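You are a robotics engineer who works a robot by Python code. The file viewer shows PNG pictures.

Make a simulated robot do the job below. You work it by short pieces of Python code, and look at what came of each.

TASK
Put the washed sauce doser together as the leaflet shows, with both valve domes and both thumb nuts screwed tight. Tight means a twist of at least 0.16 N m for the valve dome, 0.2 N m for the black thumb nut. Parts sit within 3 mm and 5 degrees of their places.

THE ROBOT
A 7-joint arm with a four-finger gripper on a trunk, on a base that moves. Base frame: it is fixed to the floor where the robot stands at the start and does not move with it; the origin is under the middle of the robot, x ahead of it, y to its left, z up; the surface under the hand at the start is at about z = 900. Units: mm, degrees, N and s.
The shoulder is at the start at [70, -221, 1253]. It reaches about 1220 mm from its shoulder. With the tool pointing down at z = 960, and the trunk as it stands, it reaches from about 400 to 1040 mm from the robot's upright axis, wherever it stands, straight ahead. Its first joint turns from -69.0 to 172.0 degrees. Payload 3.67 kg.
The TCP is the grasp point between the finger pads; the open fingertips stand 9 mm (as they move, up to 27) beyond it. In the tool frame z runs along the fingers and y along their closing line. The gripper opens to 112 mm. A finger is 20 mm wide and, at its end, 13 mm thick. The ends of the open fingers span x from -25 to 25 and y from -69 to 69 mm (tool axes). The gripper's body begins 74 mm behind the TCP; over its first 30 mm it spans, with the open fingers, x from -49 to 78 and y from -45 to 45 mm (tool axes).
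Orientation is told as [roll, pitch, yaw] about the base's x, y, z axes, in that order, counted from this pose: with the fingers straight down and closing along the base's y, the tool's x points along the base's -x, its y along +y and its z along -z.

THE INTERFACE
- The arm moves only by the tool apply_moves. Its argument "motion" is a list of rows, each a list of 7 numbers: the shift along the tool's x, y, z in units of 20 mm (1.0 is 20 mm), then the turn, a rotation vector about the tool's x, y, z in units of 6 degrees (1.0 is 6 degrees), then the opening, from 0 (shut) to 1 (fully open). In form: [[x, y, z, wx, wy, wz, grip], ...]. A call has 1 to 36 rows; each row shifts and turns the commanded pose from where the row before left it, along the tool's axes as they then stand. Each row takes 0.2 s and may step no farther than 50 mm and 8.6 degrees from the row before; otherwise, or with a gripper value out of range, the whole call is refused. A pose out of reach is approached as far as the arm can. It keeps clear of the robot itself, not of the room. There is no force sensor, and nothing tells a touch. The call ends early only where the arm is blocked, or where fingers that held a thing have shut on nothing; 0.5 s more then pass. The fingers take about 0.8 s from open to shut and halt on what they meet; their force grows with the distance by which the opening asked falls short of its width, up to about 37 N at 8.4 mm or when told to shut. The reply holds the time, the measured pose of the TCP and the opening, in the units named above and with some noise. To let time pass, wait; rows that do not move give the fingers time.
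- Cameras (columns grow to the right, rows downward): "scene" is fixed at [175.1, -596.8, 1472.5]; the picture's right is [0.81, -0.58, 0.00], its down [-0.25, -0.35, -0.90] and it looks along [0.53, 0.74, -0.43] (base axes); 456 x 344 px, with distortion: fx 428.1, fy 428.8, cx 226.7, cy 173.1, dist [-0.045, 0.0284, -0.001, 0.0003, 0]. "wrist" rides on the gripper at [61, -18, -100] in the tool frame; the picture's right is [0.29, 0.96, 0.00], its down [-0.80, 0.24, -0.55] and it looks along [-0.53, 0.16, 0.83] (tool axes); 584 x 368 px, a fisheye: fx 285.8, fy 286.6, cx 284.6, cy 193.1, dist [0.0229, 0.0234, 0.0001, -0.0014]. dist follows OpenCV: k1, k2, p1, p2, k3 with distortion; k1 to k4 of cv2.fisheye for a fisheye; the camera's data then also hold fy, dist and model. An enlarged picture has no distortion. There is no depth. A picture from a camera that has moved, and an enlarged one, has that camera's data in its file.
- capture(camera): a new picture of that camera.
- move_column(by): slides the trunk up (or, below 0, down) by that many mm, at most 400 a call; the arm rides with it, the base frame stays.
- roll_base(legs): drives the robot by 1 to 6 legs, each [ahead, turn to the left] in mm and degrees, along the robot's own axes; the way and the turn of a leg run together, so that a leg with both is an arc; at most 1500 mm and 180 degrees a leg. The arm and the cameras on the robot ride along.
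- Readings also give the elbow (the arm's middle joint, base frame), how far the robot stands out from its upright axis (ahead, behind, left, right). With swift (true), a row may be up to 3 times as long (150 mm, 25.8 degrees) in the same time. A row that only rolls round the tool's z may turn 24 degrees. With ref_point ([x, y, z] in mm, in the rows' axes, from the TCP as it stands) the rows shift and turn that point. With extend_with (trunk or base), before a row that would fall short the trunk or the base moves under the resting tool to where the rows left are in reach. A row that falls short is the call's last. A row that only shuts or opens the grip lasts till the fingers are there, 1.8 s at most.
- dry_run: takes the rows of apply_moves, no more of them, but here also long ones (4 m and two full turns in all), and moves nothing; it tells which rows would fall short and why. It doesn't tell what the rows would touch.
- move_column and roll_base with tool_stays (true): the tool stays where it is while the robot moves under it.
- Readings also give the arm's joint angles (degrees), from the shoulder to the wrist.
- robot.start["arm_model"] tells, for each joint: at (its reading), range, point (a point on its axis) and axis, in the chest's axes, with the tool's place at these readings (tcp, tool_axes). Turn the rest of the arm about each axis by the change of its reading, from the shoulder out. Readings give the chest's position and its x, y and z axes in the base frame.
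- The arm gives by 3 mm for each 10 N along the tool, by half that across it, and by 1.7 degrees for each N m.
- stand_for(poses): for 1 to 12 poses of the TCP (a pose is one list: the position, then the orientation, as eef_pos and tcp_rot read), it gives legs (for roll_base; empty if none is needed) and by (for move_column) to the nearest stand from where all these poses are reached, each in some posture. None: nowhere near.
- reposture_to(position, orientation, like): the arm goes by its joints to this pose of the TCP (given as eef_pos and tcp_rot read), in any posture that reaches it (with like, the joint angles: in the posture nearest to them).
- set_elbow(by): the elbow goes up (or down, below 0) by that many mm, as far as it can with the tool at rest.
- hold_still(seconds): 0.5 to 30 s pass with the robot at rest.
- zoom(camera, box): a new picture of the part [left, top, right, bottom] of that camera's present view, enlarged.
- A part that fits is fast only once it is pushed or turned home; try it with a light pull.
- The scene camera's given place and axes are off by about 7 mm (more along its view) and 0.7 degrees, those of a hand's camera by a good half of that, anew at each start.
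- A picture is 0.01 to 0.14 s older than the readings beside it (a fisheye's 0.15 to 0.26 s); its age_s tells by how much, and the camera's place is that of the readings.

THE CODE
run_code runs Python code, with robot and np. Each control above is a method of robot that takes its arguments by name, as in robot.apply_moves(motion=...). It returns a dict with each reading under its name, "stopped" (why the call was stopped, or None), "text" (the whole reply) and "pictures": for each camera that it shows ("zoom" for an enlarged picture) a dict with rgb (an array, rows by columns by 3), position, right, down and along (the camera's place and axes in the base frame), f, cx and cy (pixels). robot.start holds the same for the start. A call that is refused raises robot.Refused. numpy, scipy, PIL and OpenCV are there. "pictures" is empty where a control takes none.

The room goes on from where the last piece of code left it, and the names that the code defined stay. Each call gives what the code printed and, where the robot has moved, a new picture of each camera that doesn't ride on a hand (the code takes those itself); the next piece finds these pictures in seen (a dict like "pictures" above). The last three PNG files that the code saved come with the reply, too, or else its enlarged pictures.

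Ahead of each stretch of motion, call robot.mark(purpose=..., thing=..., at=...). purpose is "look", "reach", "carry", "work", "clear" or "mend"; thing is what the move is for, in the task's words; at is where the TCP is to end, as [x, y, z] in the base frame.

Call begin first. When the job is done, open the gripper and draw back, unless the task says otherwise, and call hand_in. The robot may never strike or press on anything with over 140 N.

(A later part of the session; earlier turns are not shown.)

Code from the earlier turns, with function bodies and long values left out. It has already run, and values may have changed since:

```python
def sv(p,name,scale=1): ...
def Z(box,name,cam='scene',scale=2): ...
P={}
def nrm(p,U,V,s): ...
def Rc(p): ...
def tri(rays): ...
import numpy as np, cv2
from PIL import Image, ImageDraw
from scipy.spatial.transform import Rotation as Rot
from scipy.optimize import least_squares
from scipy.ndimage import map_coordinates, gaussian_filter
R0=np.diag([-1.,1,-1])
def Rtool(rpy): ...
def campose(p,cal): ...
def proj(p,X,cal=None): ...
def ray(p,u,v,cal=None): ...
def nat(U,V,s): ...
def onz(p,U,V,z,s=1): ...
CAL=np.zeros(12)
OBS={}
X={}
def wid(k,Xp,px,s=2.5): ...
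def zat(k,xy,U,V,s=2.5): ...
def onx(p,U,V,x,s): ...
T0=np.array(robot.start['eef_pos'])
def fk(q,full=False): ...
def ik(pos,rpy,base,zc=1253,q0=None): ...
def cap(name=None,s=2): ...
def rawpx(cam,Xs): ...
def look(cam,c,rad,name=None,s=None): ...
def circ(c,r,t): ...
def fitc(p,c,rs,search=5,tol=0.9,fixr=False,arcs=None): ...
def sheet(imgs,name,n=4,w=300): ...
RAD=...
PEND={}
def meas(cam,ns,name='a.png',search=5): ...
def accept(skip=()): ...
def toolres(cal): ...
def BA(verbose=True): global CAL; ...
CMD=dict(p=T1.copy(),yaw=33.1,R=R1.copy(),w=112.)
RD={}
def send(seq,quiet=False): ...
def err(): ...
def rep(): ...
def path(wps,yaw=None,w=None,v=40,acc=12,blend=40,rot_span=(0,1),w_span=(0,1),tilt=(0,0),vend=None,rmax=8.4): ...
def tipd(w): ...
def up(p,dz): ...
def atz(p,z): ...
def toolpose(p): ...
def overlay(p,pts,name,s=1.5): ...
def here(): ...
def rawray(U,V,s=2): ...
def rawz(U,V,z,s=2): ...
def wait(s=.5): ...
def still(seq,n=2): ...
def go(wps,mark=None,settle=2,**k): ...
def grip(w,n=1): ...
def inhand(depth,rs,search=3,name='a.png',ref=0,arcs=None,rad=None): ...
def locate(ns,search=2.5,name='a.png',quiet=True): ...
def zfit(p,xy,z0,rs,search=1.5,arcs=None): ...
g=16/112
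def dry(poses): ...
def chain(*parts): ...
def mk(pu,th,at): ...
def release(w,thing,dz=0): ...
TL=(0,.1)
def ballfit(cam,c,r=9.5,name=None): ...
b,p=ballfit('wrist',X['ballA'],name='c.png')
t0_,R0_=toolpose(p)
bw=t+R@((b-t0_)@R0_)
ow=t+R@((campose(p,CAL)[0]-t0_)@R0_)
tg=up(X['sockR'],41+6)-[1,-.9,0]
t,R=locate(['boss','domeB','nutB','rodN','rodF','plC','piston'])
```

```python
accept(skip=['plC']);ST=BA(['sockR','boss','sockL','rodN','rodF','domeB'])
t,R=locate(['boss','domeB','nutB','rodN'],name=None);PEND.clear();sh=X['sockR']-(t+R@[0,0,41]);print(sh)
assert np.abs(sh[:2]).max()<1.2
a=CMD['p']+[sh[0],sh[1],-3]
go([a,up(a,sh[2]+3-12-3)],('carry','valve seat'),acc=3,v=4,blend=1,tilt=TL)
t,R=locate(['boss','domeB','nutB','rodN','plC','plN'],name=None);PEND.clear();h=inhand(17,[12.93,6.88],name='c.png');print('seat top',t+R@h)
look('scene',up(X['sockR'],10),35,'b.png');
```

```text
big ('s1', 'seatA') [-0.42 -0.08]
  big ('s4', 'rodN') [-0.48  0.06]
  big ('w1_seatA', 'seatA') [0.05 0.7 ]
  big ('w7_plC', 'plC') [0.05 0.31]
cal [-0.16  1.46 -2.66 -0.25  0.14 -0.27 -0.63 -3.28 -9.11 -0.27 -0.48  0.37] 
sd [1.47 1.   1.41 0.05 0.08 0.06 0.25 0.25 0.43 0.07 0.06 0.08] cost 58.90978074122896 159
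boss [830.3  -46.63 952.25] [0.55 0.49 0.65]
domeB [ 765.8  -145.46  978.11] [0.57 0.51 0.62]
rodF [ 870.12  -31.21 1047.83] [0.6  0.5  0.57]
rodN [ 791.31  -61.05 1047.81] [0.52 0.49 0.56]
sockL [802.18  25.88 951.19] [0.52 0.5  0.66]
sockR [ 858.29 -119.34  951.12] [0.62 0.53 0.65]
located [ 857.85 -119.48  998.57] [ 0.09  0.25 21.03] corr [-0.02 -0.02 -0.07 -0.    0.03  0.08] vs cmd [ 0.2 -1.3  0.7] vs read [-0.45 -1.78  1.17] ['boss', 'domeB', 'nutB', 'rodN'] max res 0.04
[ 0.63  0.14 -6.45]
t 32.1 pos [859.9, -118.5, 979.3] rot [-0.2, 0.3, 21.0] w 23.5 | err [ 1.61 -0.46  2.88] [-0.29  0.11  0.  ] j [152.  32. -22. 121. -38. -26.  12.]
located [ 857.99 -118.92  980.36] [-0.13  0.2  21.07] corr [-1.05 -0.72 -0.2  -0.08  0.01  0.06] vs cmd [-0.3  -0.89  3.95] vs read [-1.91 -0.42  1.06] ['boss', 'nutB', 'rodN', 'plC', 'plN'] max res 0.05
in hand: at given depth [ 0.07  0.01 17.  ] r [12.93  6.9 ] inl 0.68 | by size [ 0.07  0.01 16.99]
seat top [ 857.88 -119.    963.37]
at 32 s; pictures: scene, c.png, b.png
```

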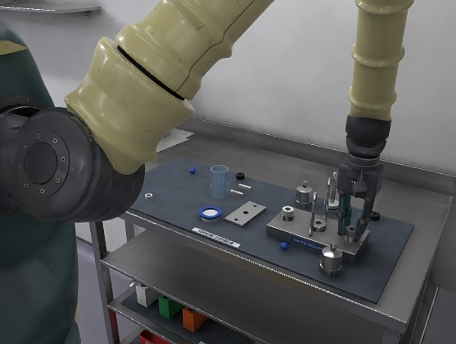

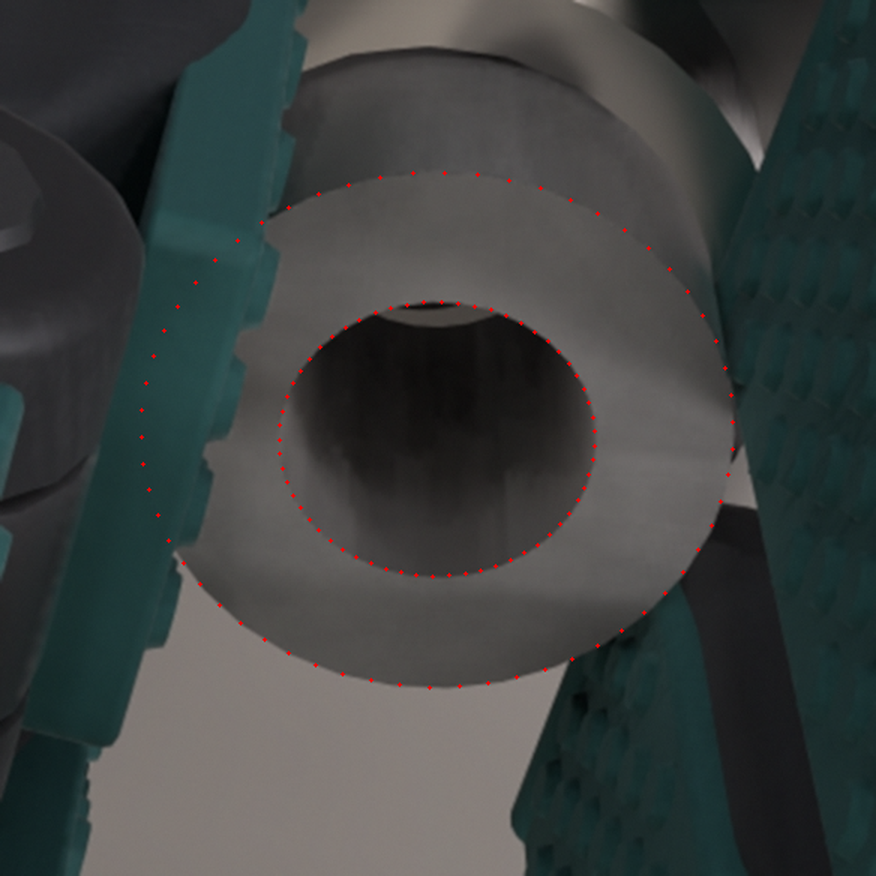

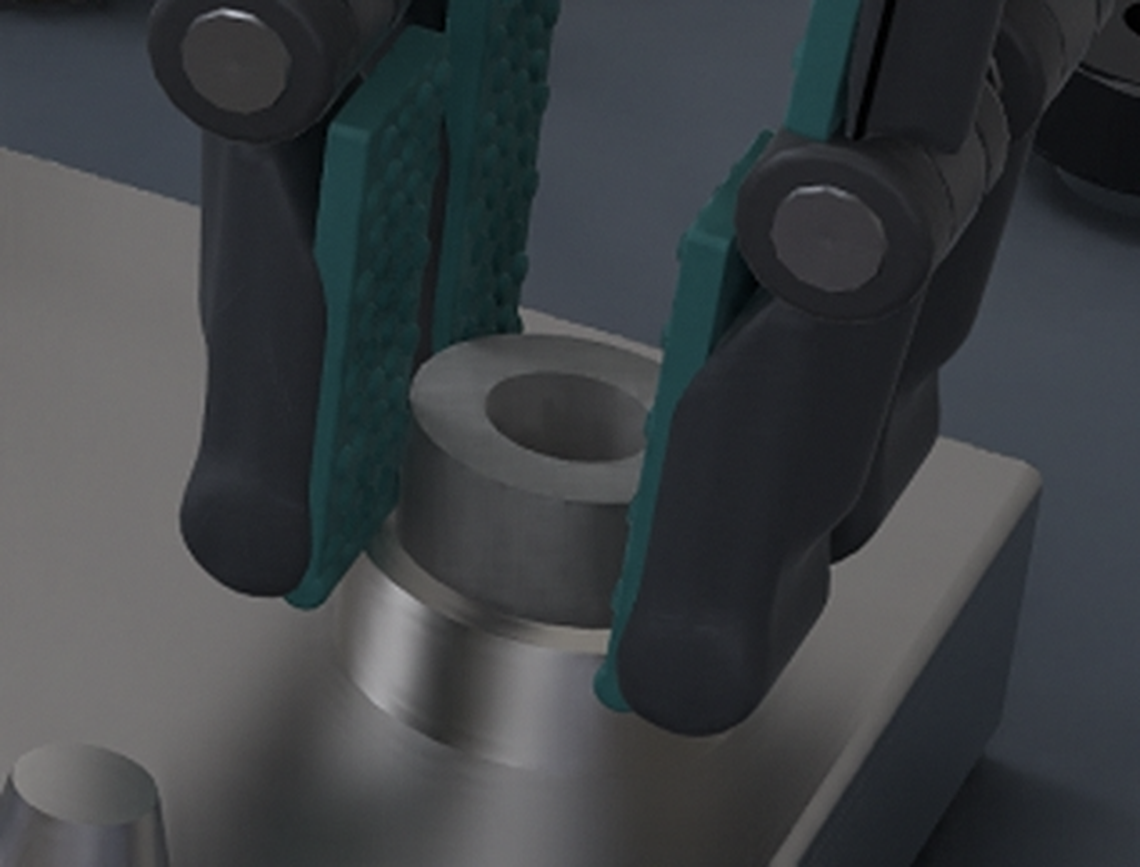

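```python
def onplane(p,U,V,T,R,ax,val,s=2.5):
    o,d=ray(p,*nat(U,V,s));o=(o-T)@R;d=d@R;return o+d*(val-o[ax])/d[ax]
for uv in [(847,186),(947,169),(811,380),(909,357),(955,150),(917,360),(800,398)]: print(uv,onplane(P['g0'],*uv,T0,R0,1,-45))
for uv in [(612,10),(912,10),(603,100),(897,110)]:
    o,d=ray(P['g0'],*nat(*uv,2.5));o=(o-T0)@R0;d=d@R0;tt=-(o[:2]@d[:2])/(d[:2]@d[:2]);q=o+tt*d;print('wrist radius',np.linalg.norm(q[:2]),q[2])
U=(X['rodF']-X['rodN']);U[2]=0;U/=np.linalg.norm(U);V=np.cross([0,0,1],U);YD=np.degrees(np.arctan2(U[1],U[0]));print(YD)
def uv(p,o=None): d=np.array(p)-(X['boss'] if o is None else o);return np.array([d@U,d@V,p[2]])
for n in ['bc1','bc2','bc3','rodN','rodF','sockL','sockR','ballB','domeA','domeB','piston','nutB','plC','gasket','tube','nutA']: print(n,uv(X[n]))
look('scene',up(RD['eef_pos'],110),130,'a.png');cap('b.png');
```

```text
(847, 186) [  25.86  -45.   -130.62]
(947, 169) [ -11.5   -45.   -130.77]
(811, 380) [ 25.87 -45.   -89.31]
(909, 357) [-11.48 -45.   -89.37]
(955, 150) [ -13.17  -45.   -134.66]
(917, 360) [-15.07 -45.   -88.21]
(800, 398) [ 28.82 -45.   -85.75]
wrist radius 31.77208360486265 -159.3914476616417
wrist radius 31.355713607998567 -161.9471801917577
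wrist radius 30.958536624253615 -139.6485817811812
wrist radius 32.19217323410142 -140.81332719641694
20.73838355725688
bc1 [-54.08 103.78 938.53]
bc2 [ -53.78 -104.35  938.49]
bc3 [  54.15 -103.86  938.51]
rodN [ -41.57    0.32 1047.81]
rodF [  42.7     0.32 1047.83]
sockL [ -0.63  77.77 951.19]
sockR [  0.43 -77.91 951.12]
ballB [-81.65  43.42 918.3 ]
domeA [128.79  93.25 978.14]
domeB [-95.32 -69.59 978.11]
piston [ 146.7    21.66 1016.1 ]
nutB [160.16 -86.59 925.18]
plC [ -5.06 190.2  918.24]
gasket [-59.6  261.52 923.55]
tube [ 49.52 308.31 988.36]
nutA [164.71 312.85 925.21]
at 32 s; pictures: a.png, b.png
```

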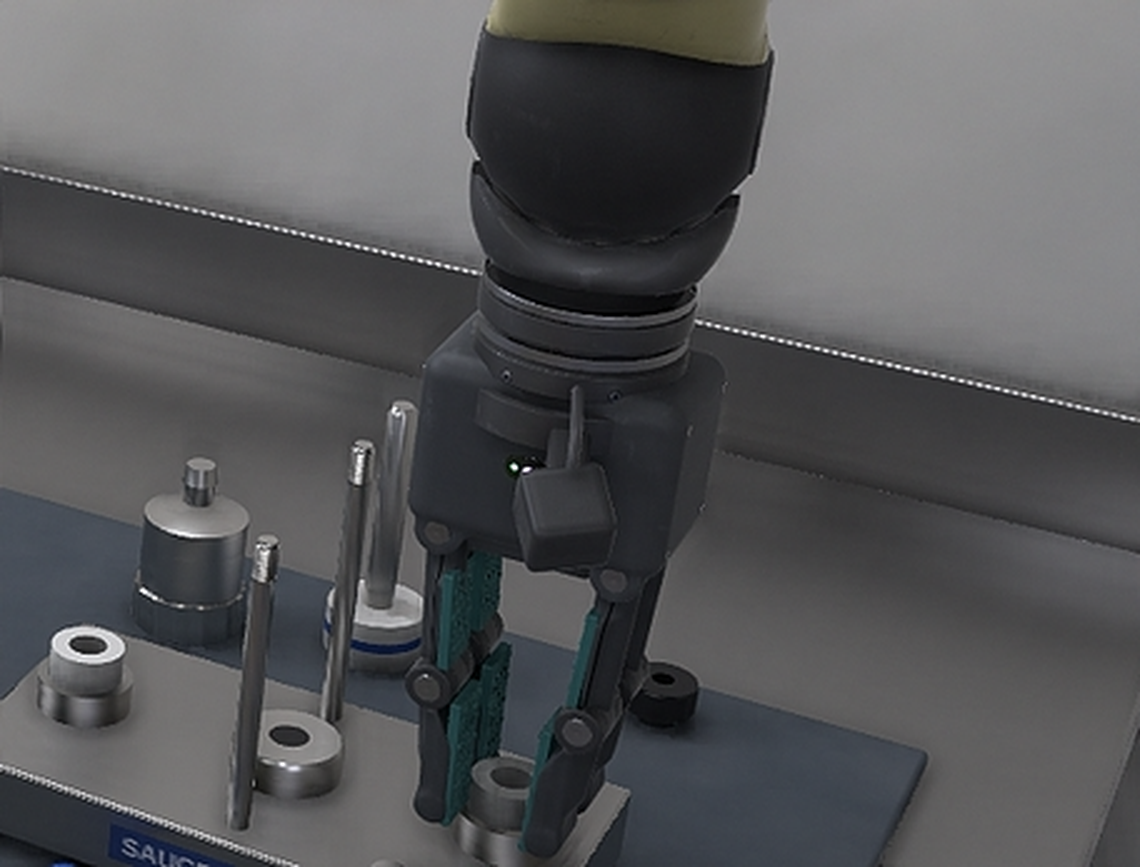

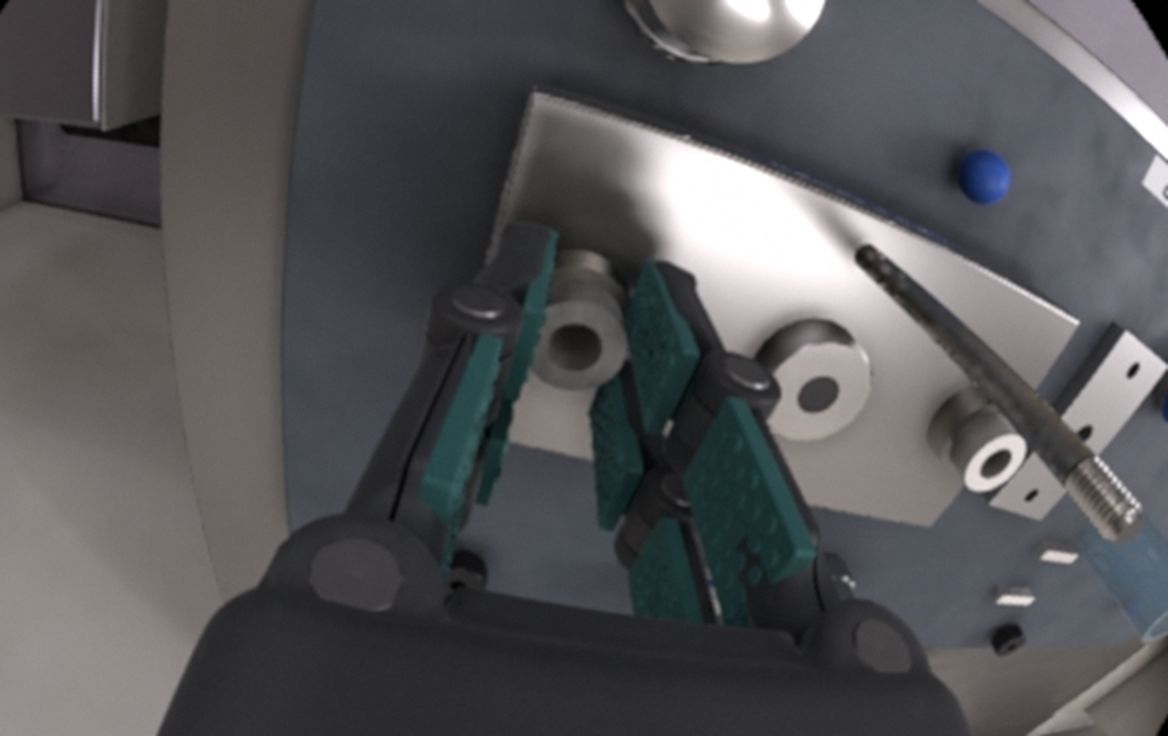

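```python
b,p=ballfit('wrist',X['ballB']);t0_,R0_=toolpose(p);bw=t+R@((b-t0_)@R0_);ow=t+R@((campose(p,CAL)[0]-t0_)@R0_);print(bw,tri([(ow,bw-ow),ray(P['s5'],*OBS[('s5','ballB')])]),X['ballB'])
X['topL']=up(X['sockL'],12.1);X['topR']=up(X['sockR'],12.1);RAD['topL']=RAD['topR']=[12.95,6.9]
release(34,'valve seat',3)
TB=tuple((-6*U)[:2]+TL)
Rg=Rot.from_rotvec(np.radians([*TB,0])).as_matrix()@Rtool([0,0,YD])
gB=atz(X['ballB'],917.8)-1.2*U-Rg@[0,0,22.3]
tg=up(gB,36)-[0.3,-1,0.7]
go([atz(CMD['p'],1100),atz(tg,1100),tg],('reach','valve ball'),yaw=YD,w=29,rot_span=(.3,.8),w_span=(.4,.8),blend=35,tilt=TB,vend=8)
t,R=locate(['boss','topL','topR','domeB','plC','plN','plF','gasket']);cap('b.png');print(gB-t)
b,p=ballfit('wrist',X['ballB'],name='c.png');t0_,R0_=toolpose(p);bw=t+R@((b-t0_)@R0_);print(bw)
```

```text
[737.66 -32.32 914.67] (array([738.85, -34.69, 917.93]), [np.float64(0.07831025298527172), np.float64(0.07831025298515898)]) [738.56 -34.93 918.3 ]
t 33.0 pos [860.0, -118.4, 979.0] rot [-0.2, 0.3, 21.0] w 34.4 | err [ 1.71 -0.36 -0.42] [-0.29  0.11  0.  ] j [152.  32. -22. 121. -38. -26.  12.]
t 36.4 pos [736.6, -31.5, 974.3] rot [-6.0, 0.1, 20.8] w 30.1 | err [ 0.24  0.67 -0.98] [-0.04 -0.01  0.07] j [147.  11. -16. 136. -35. -11.  27.]
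located [736.13 -32.88 976.38] [-6.08  0.07 20.83] corr [-0.23 -1.41  1.76  0.01 -0.01 -0.01] vs cmd [-0.22 -0.71  1.1 ] vs read [-0.47 -1.38  2.08] ['topL', 'topR', 'domeB', 'plC', 'plN'] max res 0.36
[  0.52  -0.29 -36.4 ]
[739.44 -34.3  915.71]
at 36 s; pictures: scene, a.png, b.png, c.png
```

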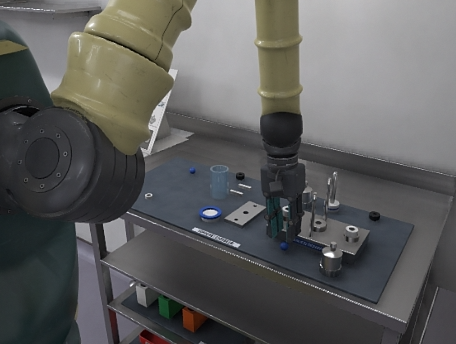

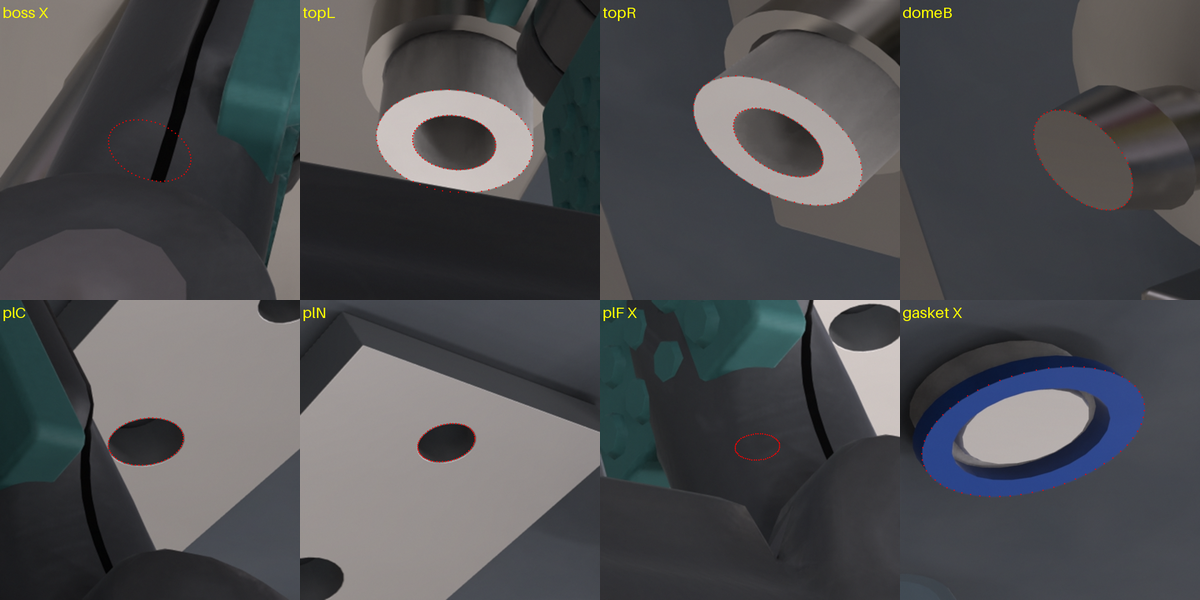

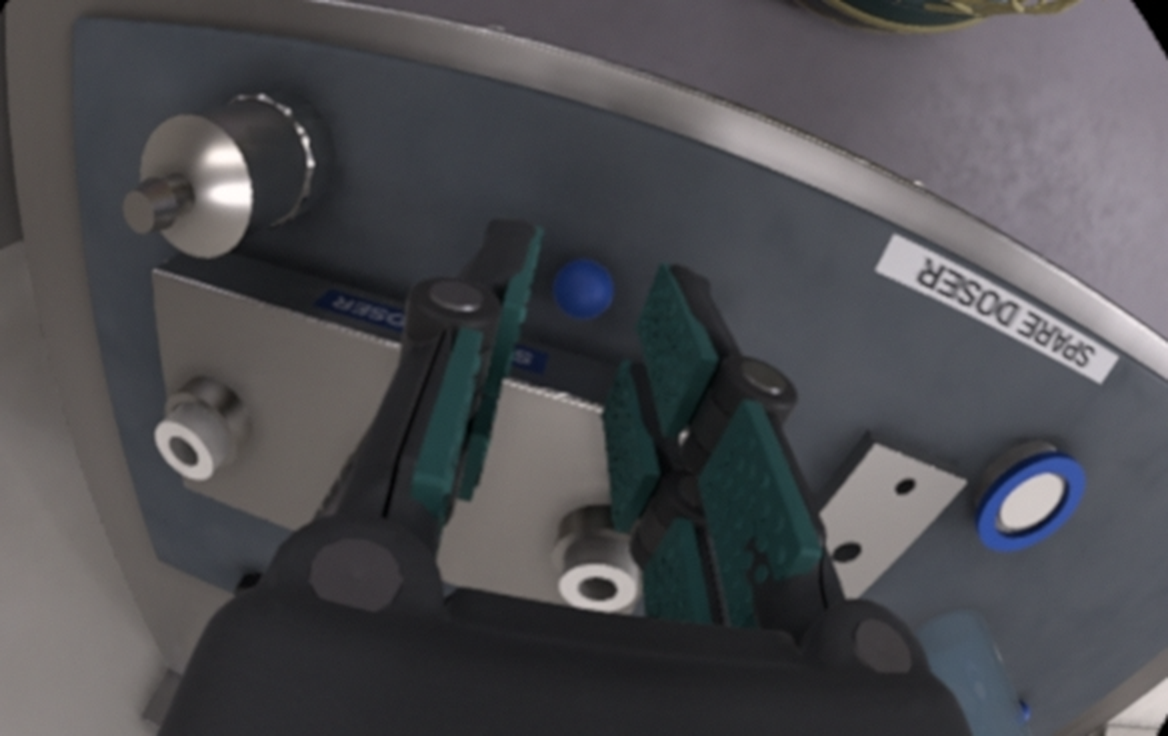

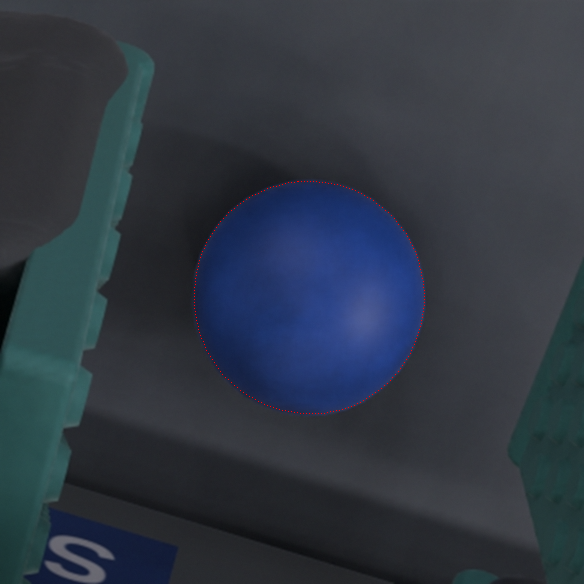

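```python
PEND.clear()
go([CMD['p']+(gB-t)],('reach','valve ball'),tilt=TB,acc=6,v=12,settle=0)
grip(12,1)
def ballin(name='c.png'):
    t,R=toolpose(cap());b,p=ballfit('wrist',t+R@[0,0,22.3],r=9.38,name=name);o=(campose(p,CAL)[0]-t)@R;b=(b-t)@R;d=b-o;b2=o-d*o[0]/d[0];print('ball in hand',b,b2);return b2
hb=ballin();look('scene',up(X['ballB'],15),40,'b.png');
```

```text
t 37.7 pos [737.0, -32.2, 936.7] rot [-6.1, 0.2, 20.9] w 30.1 | err [ 0.12  0.27 -2.18] [-0.16  0.05  0.17] j [142.  10. -17. 135. -35.  -6.  28.]
t 38.8 pos [737.4, -32.4, 936.7] rot [-6.0, 0.2, 20.9] w 17.3 | err [ 0.52  0.07 -2.18] [-0.07  0.09  0.17] j [142.  10. -17. 135. -35.  -6.  27.]
ball in hand [-3.13  0.69 24.  ] [ 0.   -0.25 18.3 ]
at 39 s; pictures: scene, c.png, b.png
```

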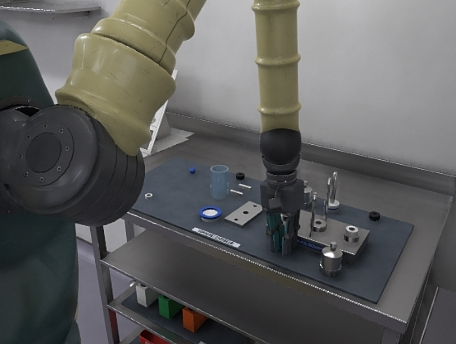

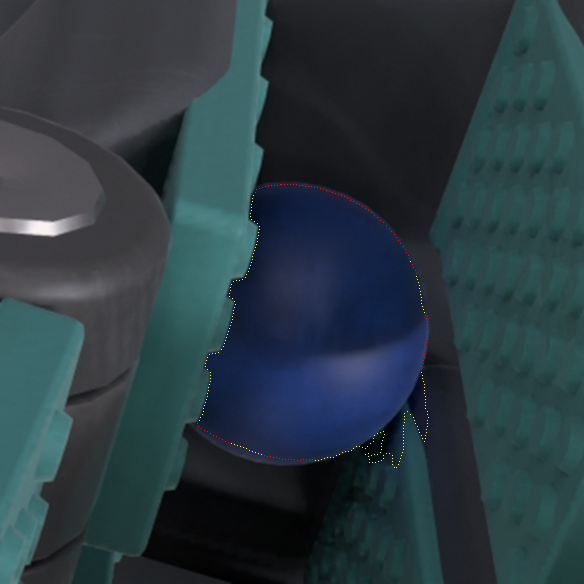

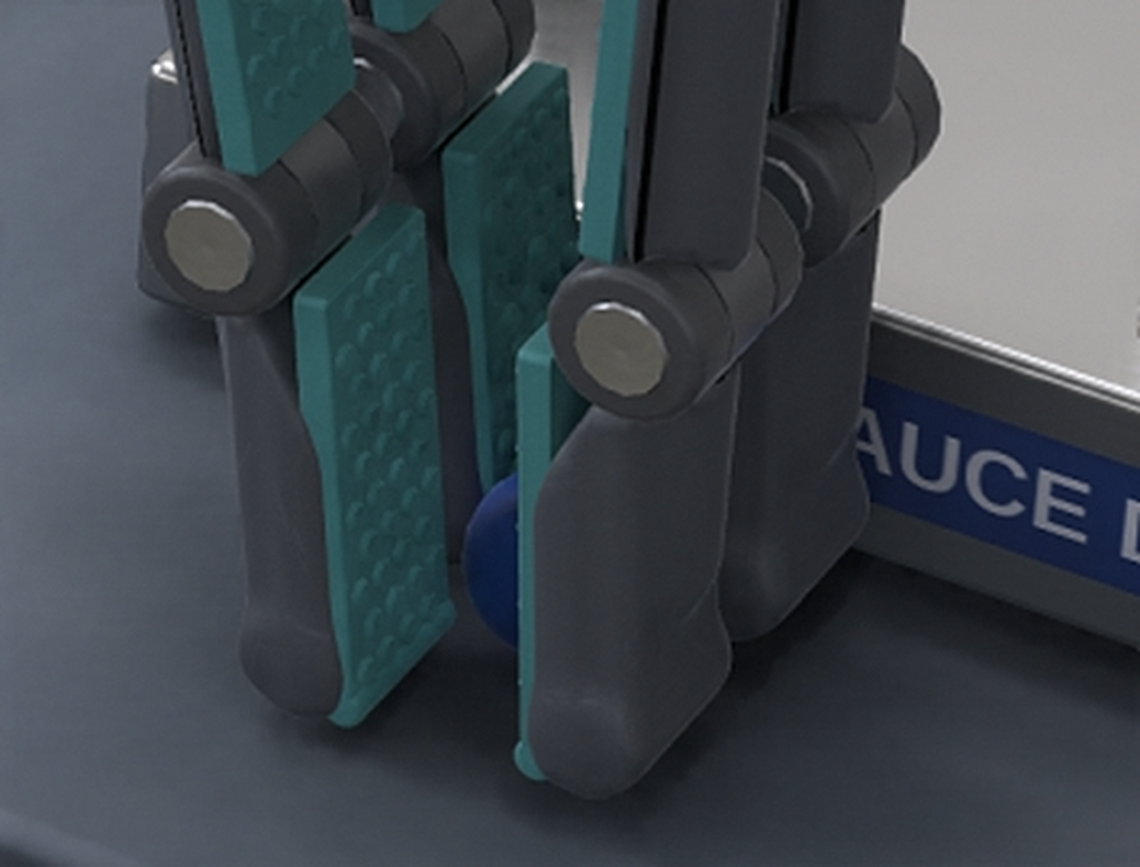

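```python
tg=up(X['topL'],6.5+21.5+14)-1.5*U-[0.6,-.9,0.7]
go([atz(CMD['p'],1012),atz(tg,1015),tg],('carry','valve ball'),rot_span=(.35,.9),blend=30,tilt=TL,vend=7,acc=9,v=28)
t,R=locate(['boss','topR','rodN','rodF','plC','plN','nutB','gasket']);PEND.clear();hb=ballin()
p=look('scene',up(X['topL'],15),35,'b.png');
```

```text
t 41.1 pos [800.5, 27.3, 1004.8] rot [0.0, 0.1, 20.8] w 17.3 | err [0.33 1.05 0.21] [-0.04 -0.01  0.06] j [150.  20.  -9. 126. -32. -23.  24.]
located [ 800.09   25.82 1004.93] [-0.2   0.25 20.82] corr [-1.12 -1.22  0.06 -0.2   0.01 -0.16] vs cmd [-0.08 -0.43  0.34] vs read [-0.41 -1.48  0.13] ['boss', 'topR', 'rodN', 'rodF', 'plC', 'plN', 'nutB', 'gasket'] max res 0.43
ball in hand [-7.42  2.76 31.51] [ 0.    0.45 18.04]
at 41 s; pictures: scene, a.png, c.png, b.png
```

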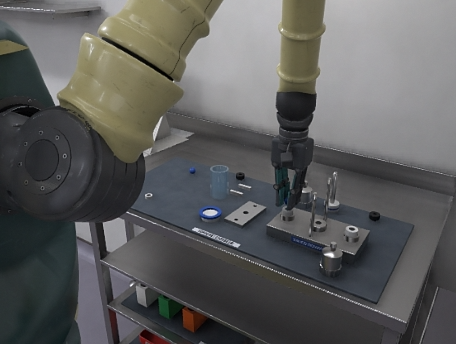

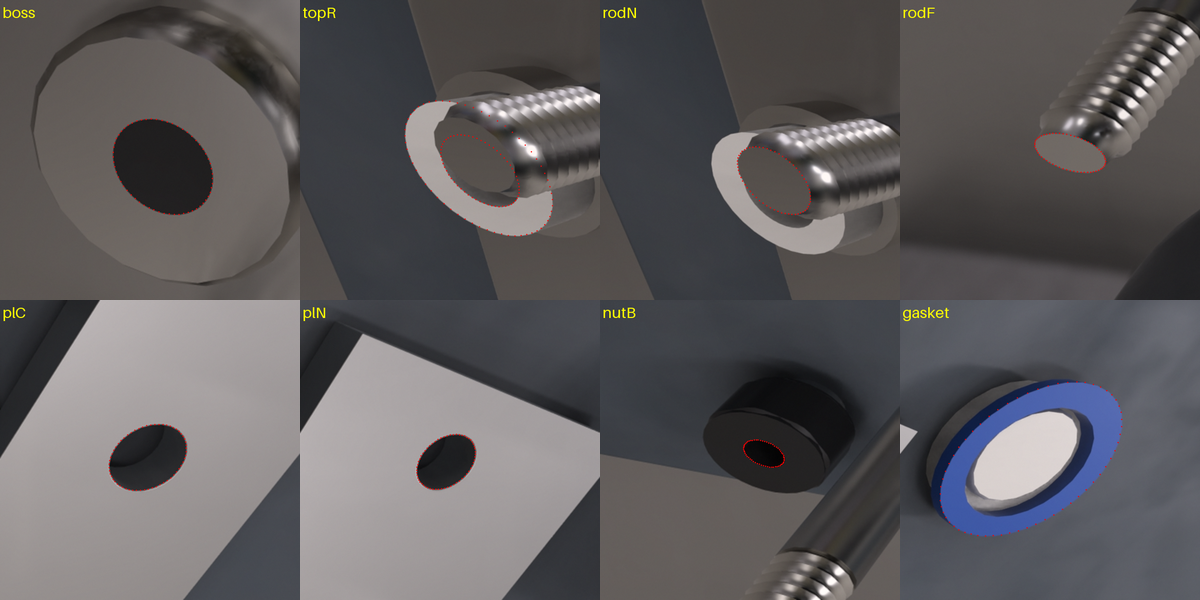

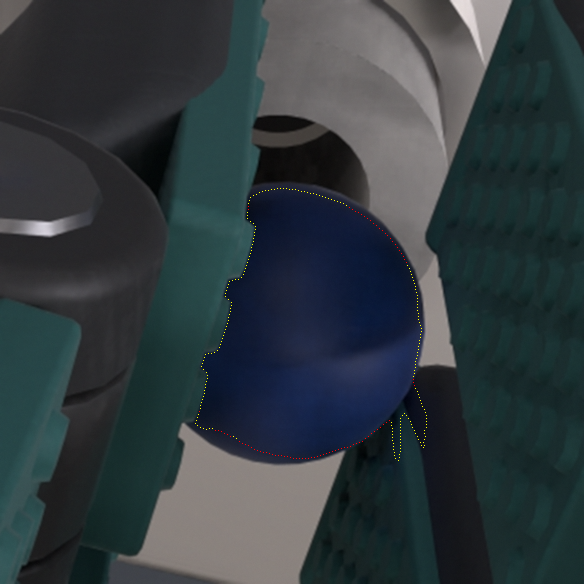

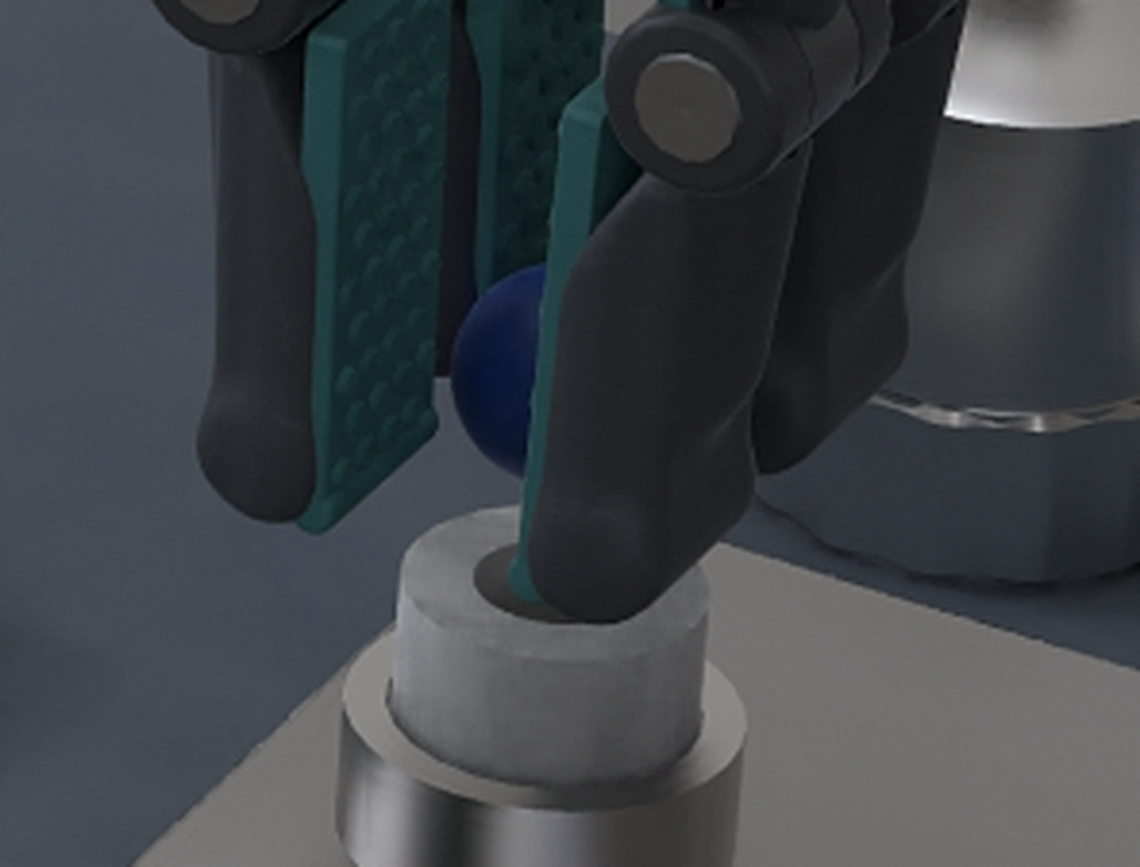

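```python
def wray(p,u,v,t,R):
    o,d=ray(p,u,v);t0,R0_=toolpose(p);return t+R@((o-t0)@R0_),R@(d@R0_)
t0_,R0_=toolpose(cap());pw=look('wrist',t0_+R0_@[0,0,22.3],16.38)
bc,e=tri([wray(pw,284,323,t,R),ray(p,*nat(565,374,2.5))]);print(bc,e,(bc-t)@R)
meas('scene',['boss','rodN','rodF','topR','domeB','plC'],'a.png',2);PEND.clear()
sh=up(X['topL'],6.6)-bc;sh[2]=max(sh[2],X['topL'][2]+.5+26.7-t[2]);print(sh)
assert np.abs(sh[:2]).max()<3
go([CMD['p']+sh],('carry','valve ball'),tilt=TL,acc=4,v=5,settle=0)
release(30,'valve ball')
look('scene',up(X['topL'],10),35,'b.png');
```

```text
[801.8   26.31 983.49] [np.float64(0.2016372127255166), np.float64(0.20163721272562982)] [-1.86 -0.08 21.43]
boss [830.41 -46.63 952.25] d [ 0.11 -0.  ] r [6.93] rms 0.06 inl 1.00
rodN [ 791.67  -61.4  1047.81] d [ 0.36 -0.35] r [2.96] rms 0.07 inl 0.96
rodF [ 869.86  -31.47 1047.83] d [-0.26 -0.27] r [2.98] rms 0.07 inl 0.94
topR [ 857.65 -118.91  963.22] d [-0.65  0.43] r [12.99  6.88] rms 0.06 inl 1.01
domeB [ 765.89 -145.61  978.11] d [ 0.08 -0.15] r [5.5] rms 0.06 inl 1.01
plC [758.26 129.49 918.24] d [0.04 0.04] r [7.1] rms 0.07 inl 0.96
[  0.38  -0.42 -13.6 ]
t 42.2 pos [801.2, 25.7, 991.3] rot [-0.1, 0.2, 20.8] w 17.3 | err [ 0.65 -0.13  0.32] [-0.16  0.05  0.06] j [148.  20.  -9. 126. -33. -22.  24.]
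t 43.0 pos [799.9, 25.0, 990.9] rot [0.0, 0.2, 20.8] w 29.9 | err [-0.65 -0.83 -0.08] [-0.07  0.09  0.06] j [148.  20.  -9. 126. -33. -22.  24.]
at 43 s; pictures: scene, a.png, b.png
```

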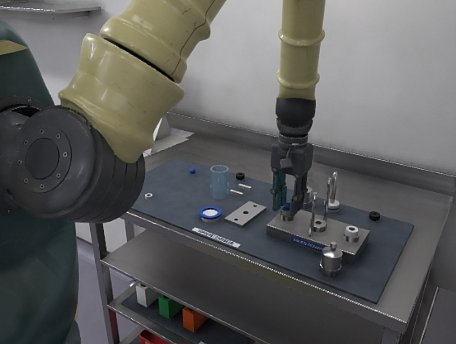

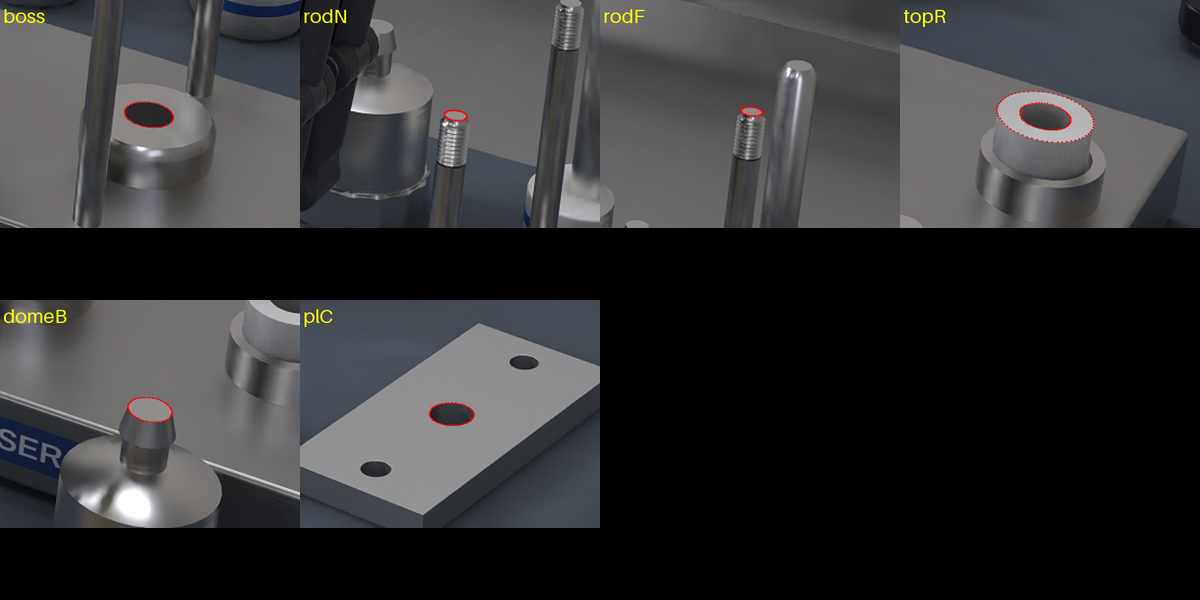

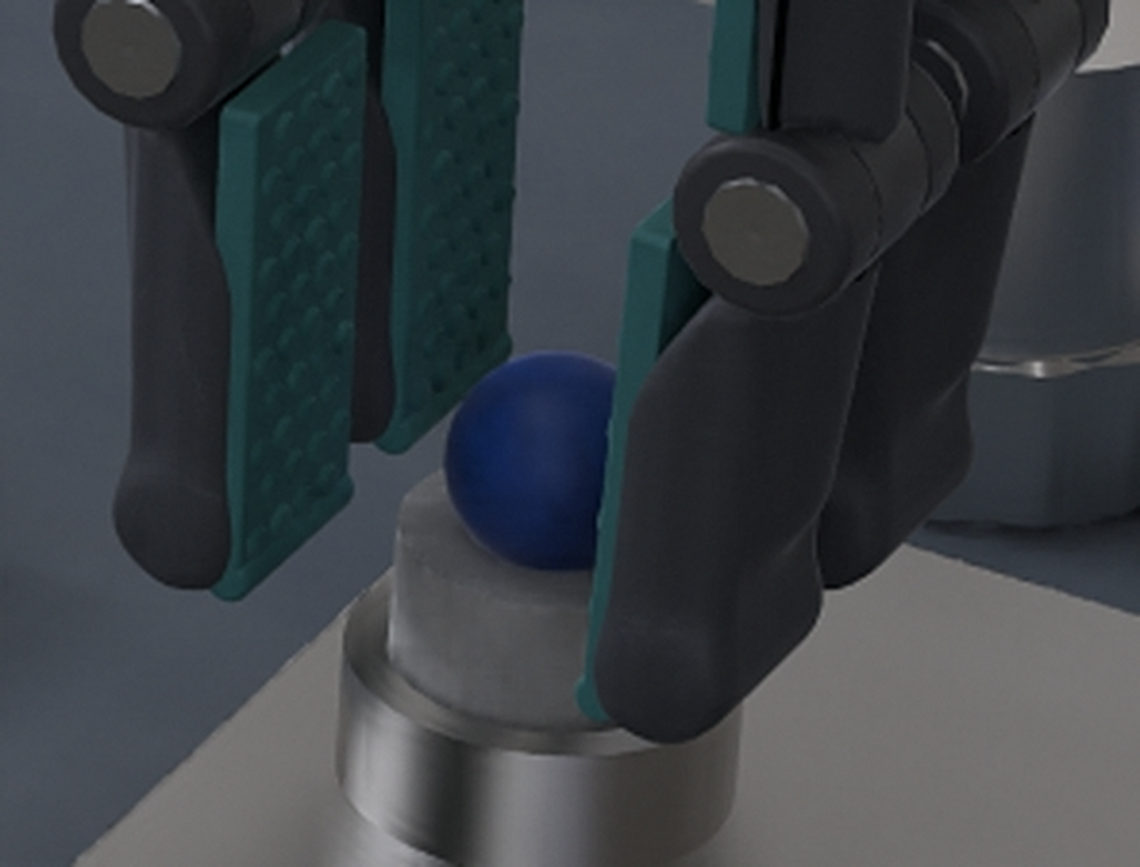

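```python
X['topR']=np.array([857.8,-119.0,963.2])
gA=np.array([778.4,420.0,917.8+22.3]);tg=gA-[0.3,-.2,0]
go([atz(CMD['p'],1050),atz(tg,1050),tg],('reach','valve ball'),w=32,blend=45,tilt=TL,vend=8)
t,R=locate(['tube','nutA','ring1','ring2','gasket']);PEND.clear();hb=ballin();cap('b.png');
```

```text
t 47.2 pos [780.2, 420.4, 938.4] rot [0.0, 0.0, 20.8] w 33.0 | err [ 2.1  0.2 -1.7] [ 0.   -0.1   0.06] j [128.  -5.  15.  97. -16. -33.  40.]
located [779.52 418.17 939.59] [-0.04  0.03 20.87] corr [ 0.39 -2.43  0.38 -0.01 -0.   -0.  ] vs cmd [ 1.42 -2.03 -0.51] vs read [-0.68 -2.23  1.19] ['nutA'] max res 0.00
ball in hand [-0.75  1.17 23.27] [ 0.    0.93 21.86]
at 47 s; pictures: scene, a.png, c.png, b.png
```

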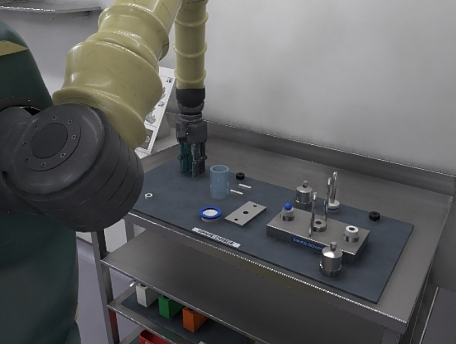

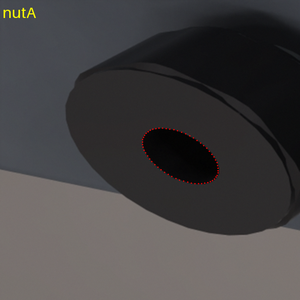

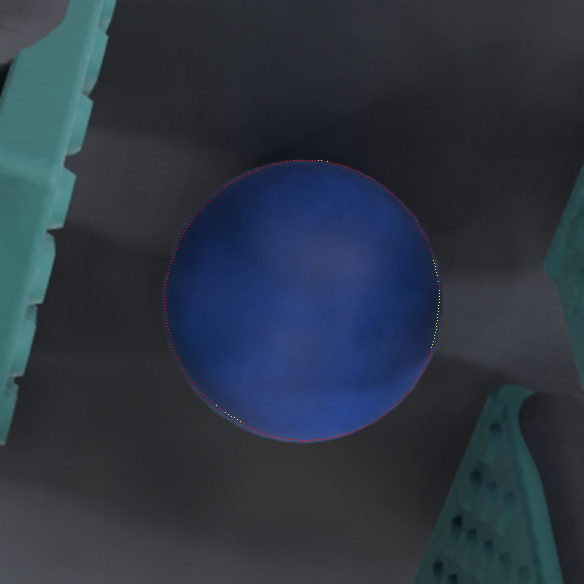

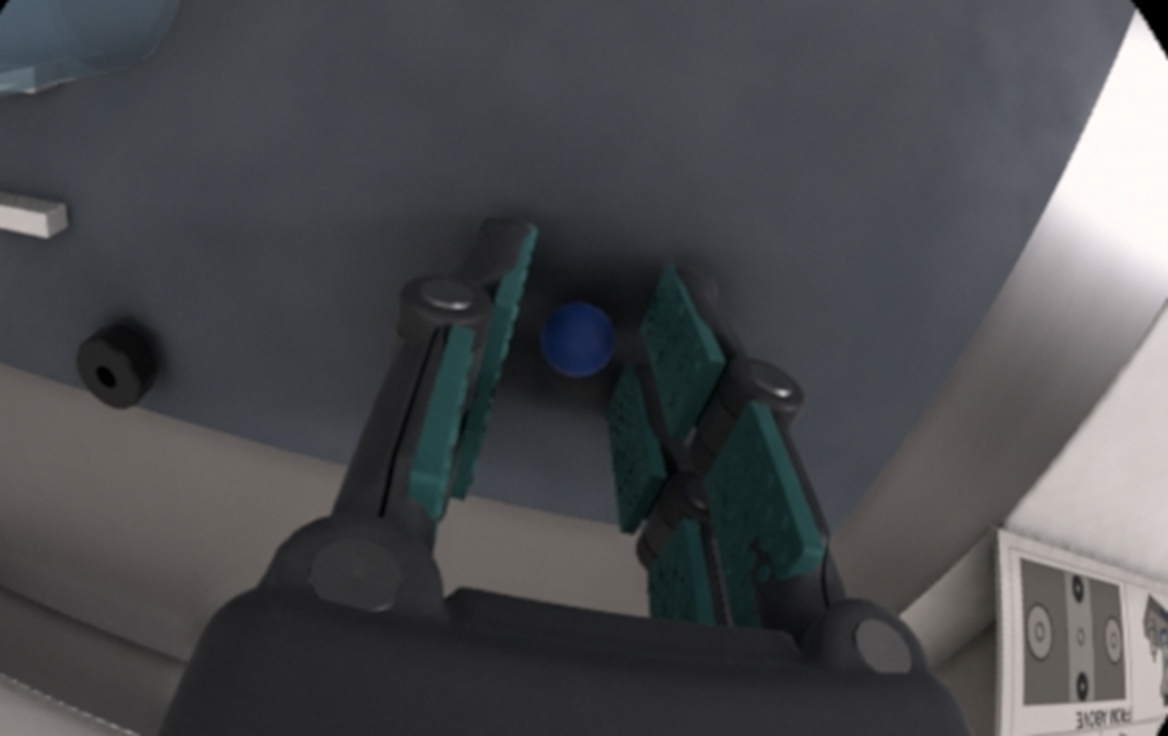

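```python
grip(12,0);assert 15<RD['grip_width']<19
tg=up(X['topR'],6.5+21.9+9)-[0.2,-1.2,0.7]
go([atz(CMD['p'],1110),atz(tg,1110),tg],('carry','valve ball'),blend=55,tilt=TL,vend=8)
t,R=locate(['boss','domeB','rodN','plC','plN','nutB']);PEND.clear();hb=ballin()
p=look('scene',up(X['topR'],15),35,'b.png');
```

```text
t 47.8 pos [780.1, 420.7, 940.0] rot [0.0, 0.0, 20.8] w 16.1 | err [ 2.   0.5 -0.1] [ 0.   -0.1   0.06] j [128.  -5.  15.  97. -16. -33.  40.]
t 53.4 pos [858.9, -118.8, 999.0] rot [0.0, 0.1, 20.8] w 16.1 | err [ 1.3 -1.  -0.9] [-0.04 -0.01  0.06] j [156.  33. -22. 121. -41. -29.  15.]
located [ 857.2  -119.33 1001.07] [-0.01  0.09 20.87] corr [-0.16 -0.44  0.94 -0.    0.08 -0.01] vs cmd [-0.4  -1.53  1.17] vs read [-1.7  -0.53  2.07] ['boss', 'domeB', 'rodN', 'plC', 'plN'] max res 0.04
ball in hand [-3.44  1.26 28.35] [ 0.    0.2  21.91]
at 53 s; pictures: scene, a.png, c.png, b.png
```

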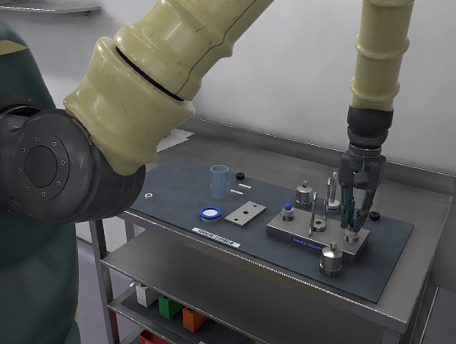

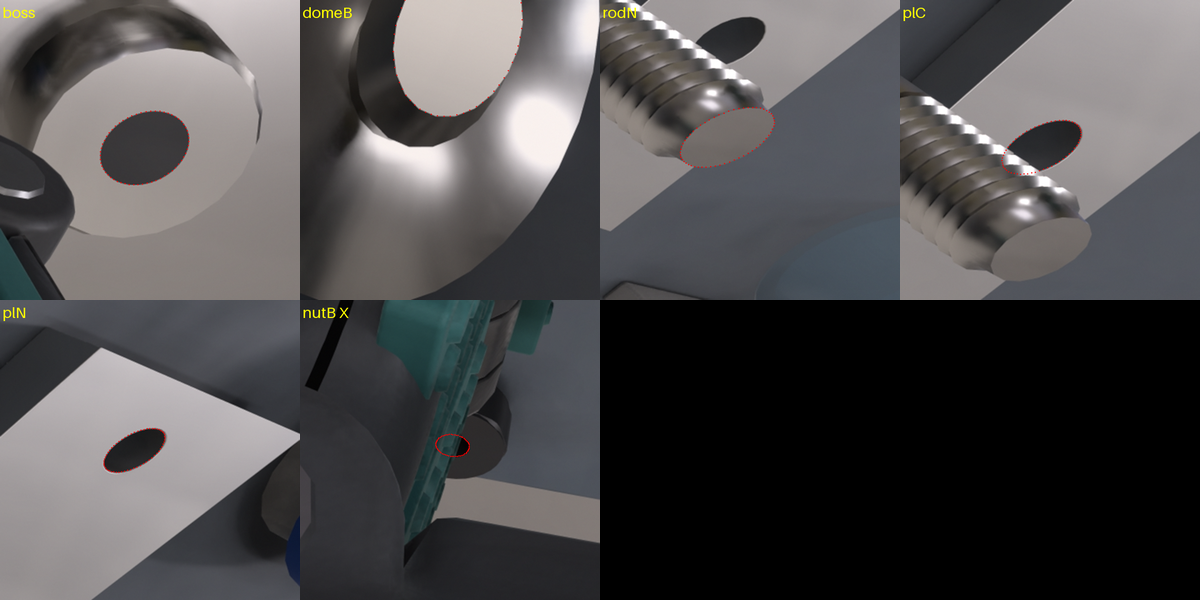

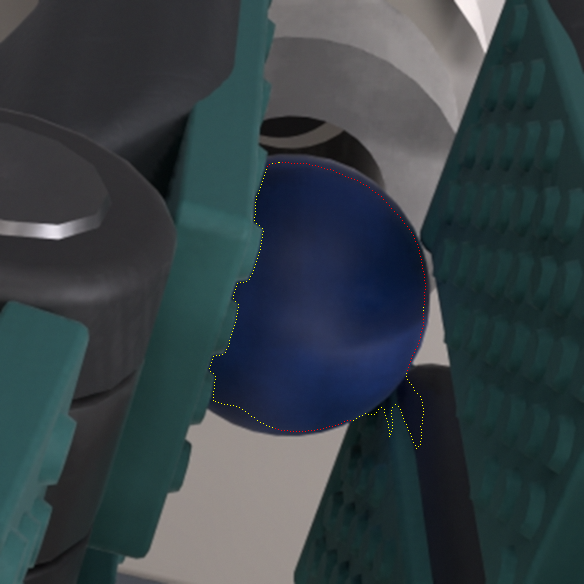

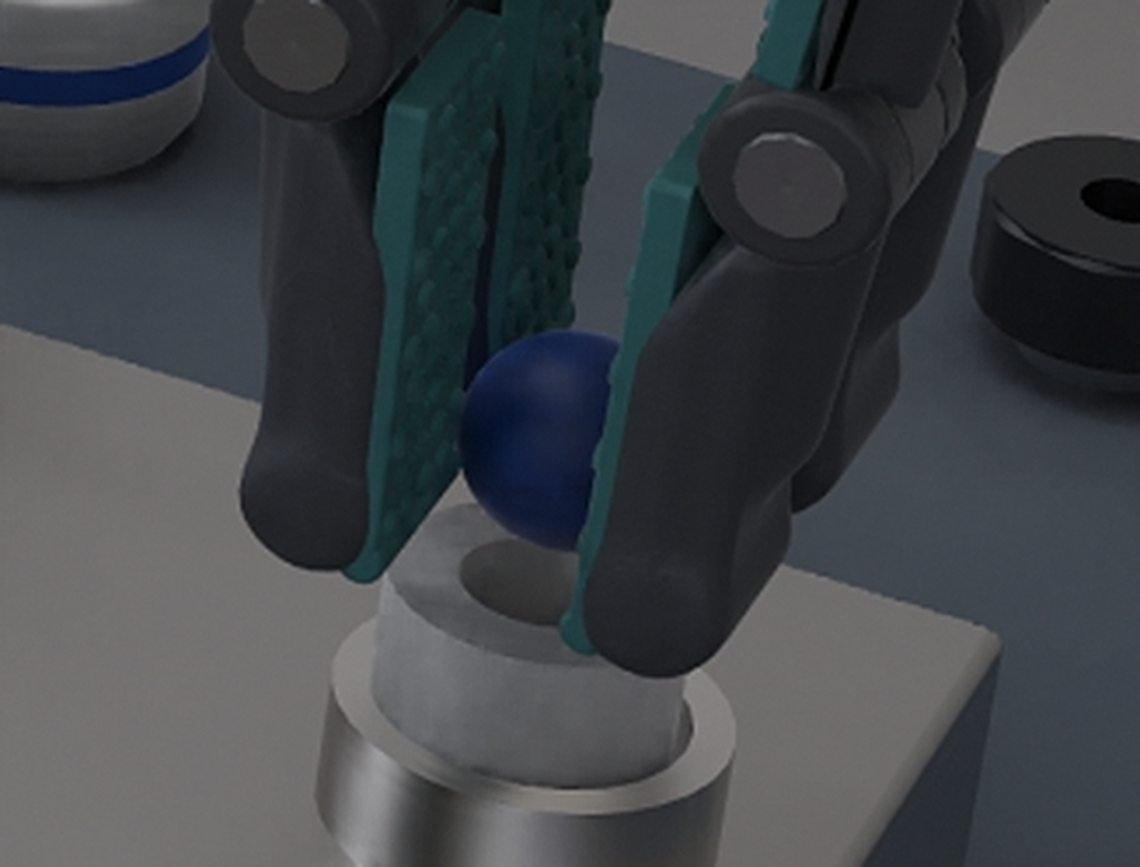

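```python
sh=up(X['topR'],6.6)-(t+R@[0,0,21.9]);print(sh)
go([CMD['p']+sh],('carry','valve ball'),tilt=TL,acc=4,v=5,settle=0)
release(30,'valve ball')
look('scene',up(X['topR'],10),35,'b.png');
def gor(wps,mark,**k):
    try: return go(wps,mark,rmax=22,**k)
    except robot.Refused as e:
        print('refused',e);return go(wps,mark,**k)
tg=atz(X['domeB'],957)-[0,-1.2,0.8]
gor([atz(CMD['p'],1040),atz(tg,1040),atz(tg,1015)],('reach','valve dome'),yaw=YD+170,w=58,rot_span=(.15,1),w_span=(.2,.7),blend=25,tilt=TL,v=22)
t,R=locate(['boss','domeB','rodN','rodF','nutB','plN']);PEND.clear();print(atz(X['domeB'],957)-t);print(RD['text'])
look('scene',up(t,70),110,'c.png');
```

```text
[ 0.63  0.34 -9.37]
t 54.3 pos [859.9, -116.9, 991.4] rot [0.0, 0.0, 20.8] w 16.1 | err [1.67 0.56 0.87] [ 0.   -0.1   0.06] j [155.  33. -21. 121. -41. -28.  15.]
t 54.9 pos [858.6, -118.9, 990.5] rot [0.0, 0.1, 20.8] w 30.1 | err [ 0.37 -1.44 -0.03] [-0.04 -0.01  0.06] j [154.  33. -21. 121. -41. -28.  15.]
refused row 3 steps farther than a row can; nothing moved
t 60.7 pos [765.9, -146.5, 1013.9] rot [0.0, 0.1, -169.6] w 58.4 | err [ 0.1  -2.24 -1.1 ] [ 0.02 -0.2  -0.34] j [ 166.   34.  -28.  133.  -55.  -27. -144.]
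located [ 766.06 -144.23 1015.8 ] [   0.25   -0.2  -169.33] corr [ 0.52  0.19  1.29 -0.2   0.23  0.2 ] vs cmd [0.26 0.03 0.8 ] vs read [0.16 2.27 1.9 ] ['domeB', 'rodN', 'plN'] max res 0.05
[ -0.26  -1.23 -58.8 ]
time: 60.7
eef_pos: [765.9, -146.5, 1013.9]
tcp_rot: [0.0, 0.1, -169.6]
grip_width: 58.4
joint angles: [166.2, 34.2, -27.8, 133.3, -55.0, -27.2, -143.7]
elbow: [580.9, -295.7, 1653.8]
joints allow a turn about the tool's z of: [360.0, -30.0]
trunk travel left (down, up): [-701.0, 139.0]
robot x, y, heading: [125.7, 33.9, 33.1]
stands out: [527.0, 280.0, 300.0, 621.0]
chest position: [123.3, 35.2, 1253.0]
chest axes: [[0.8373, 0.5467, 0.0], [-0.5467, 0.8373, 0.001], [0.0005, -0.0009, 1.0]]
at 61 s; pictures: scene, b.png, a.png, c.png
```

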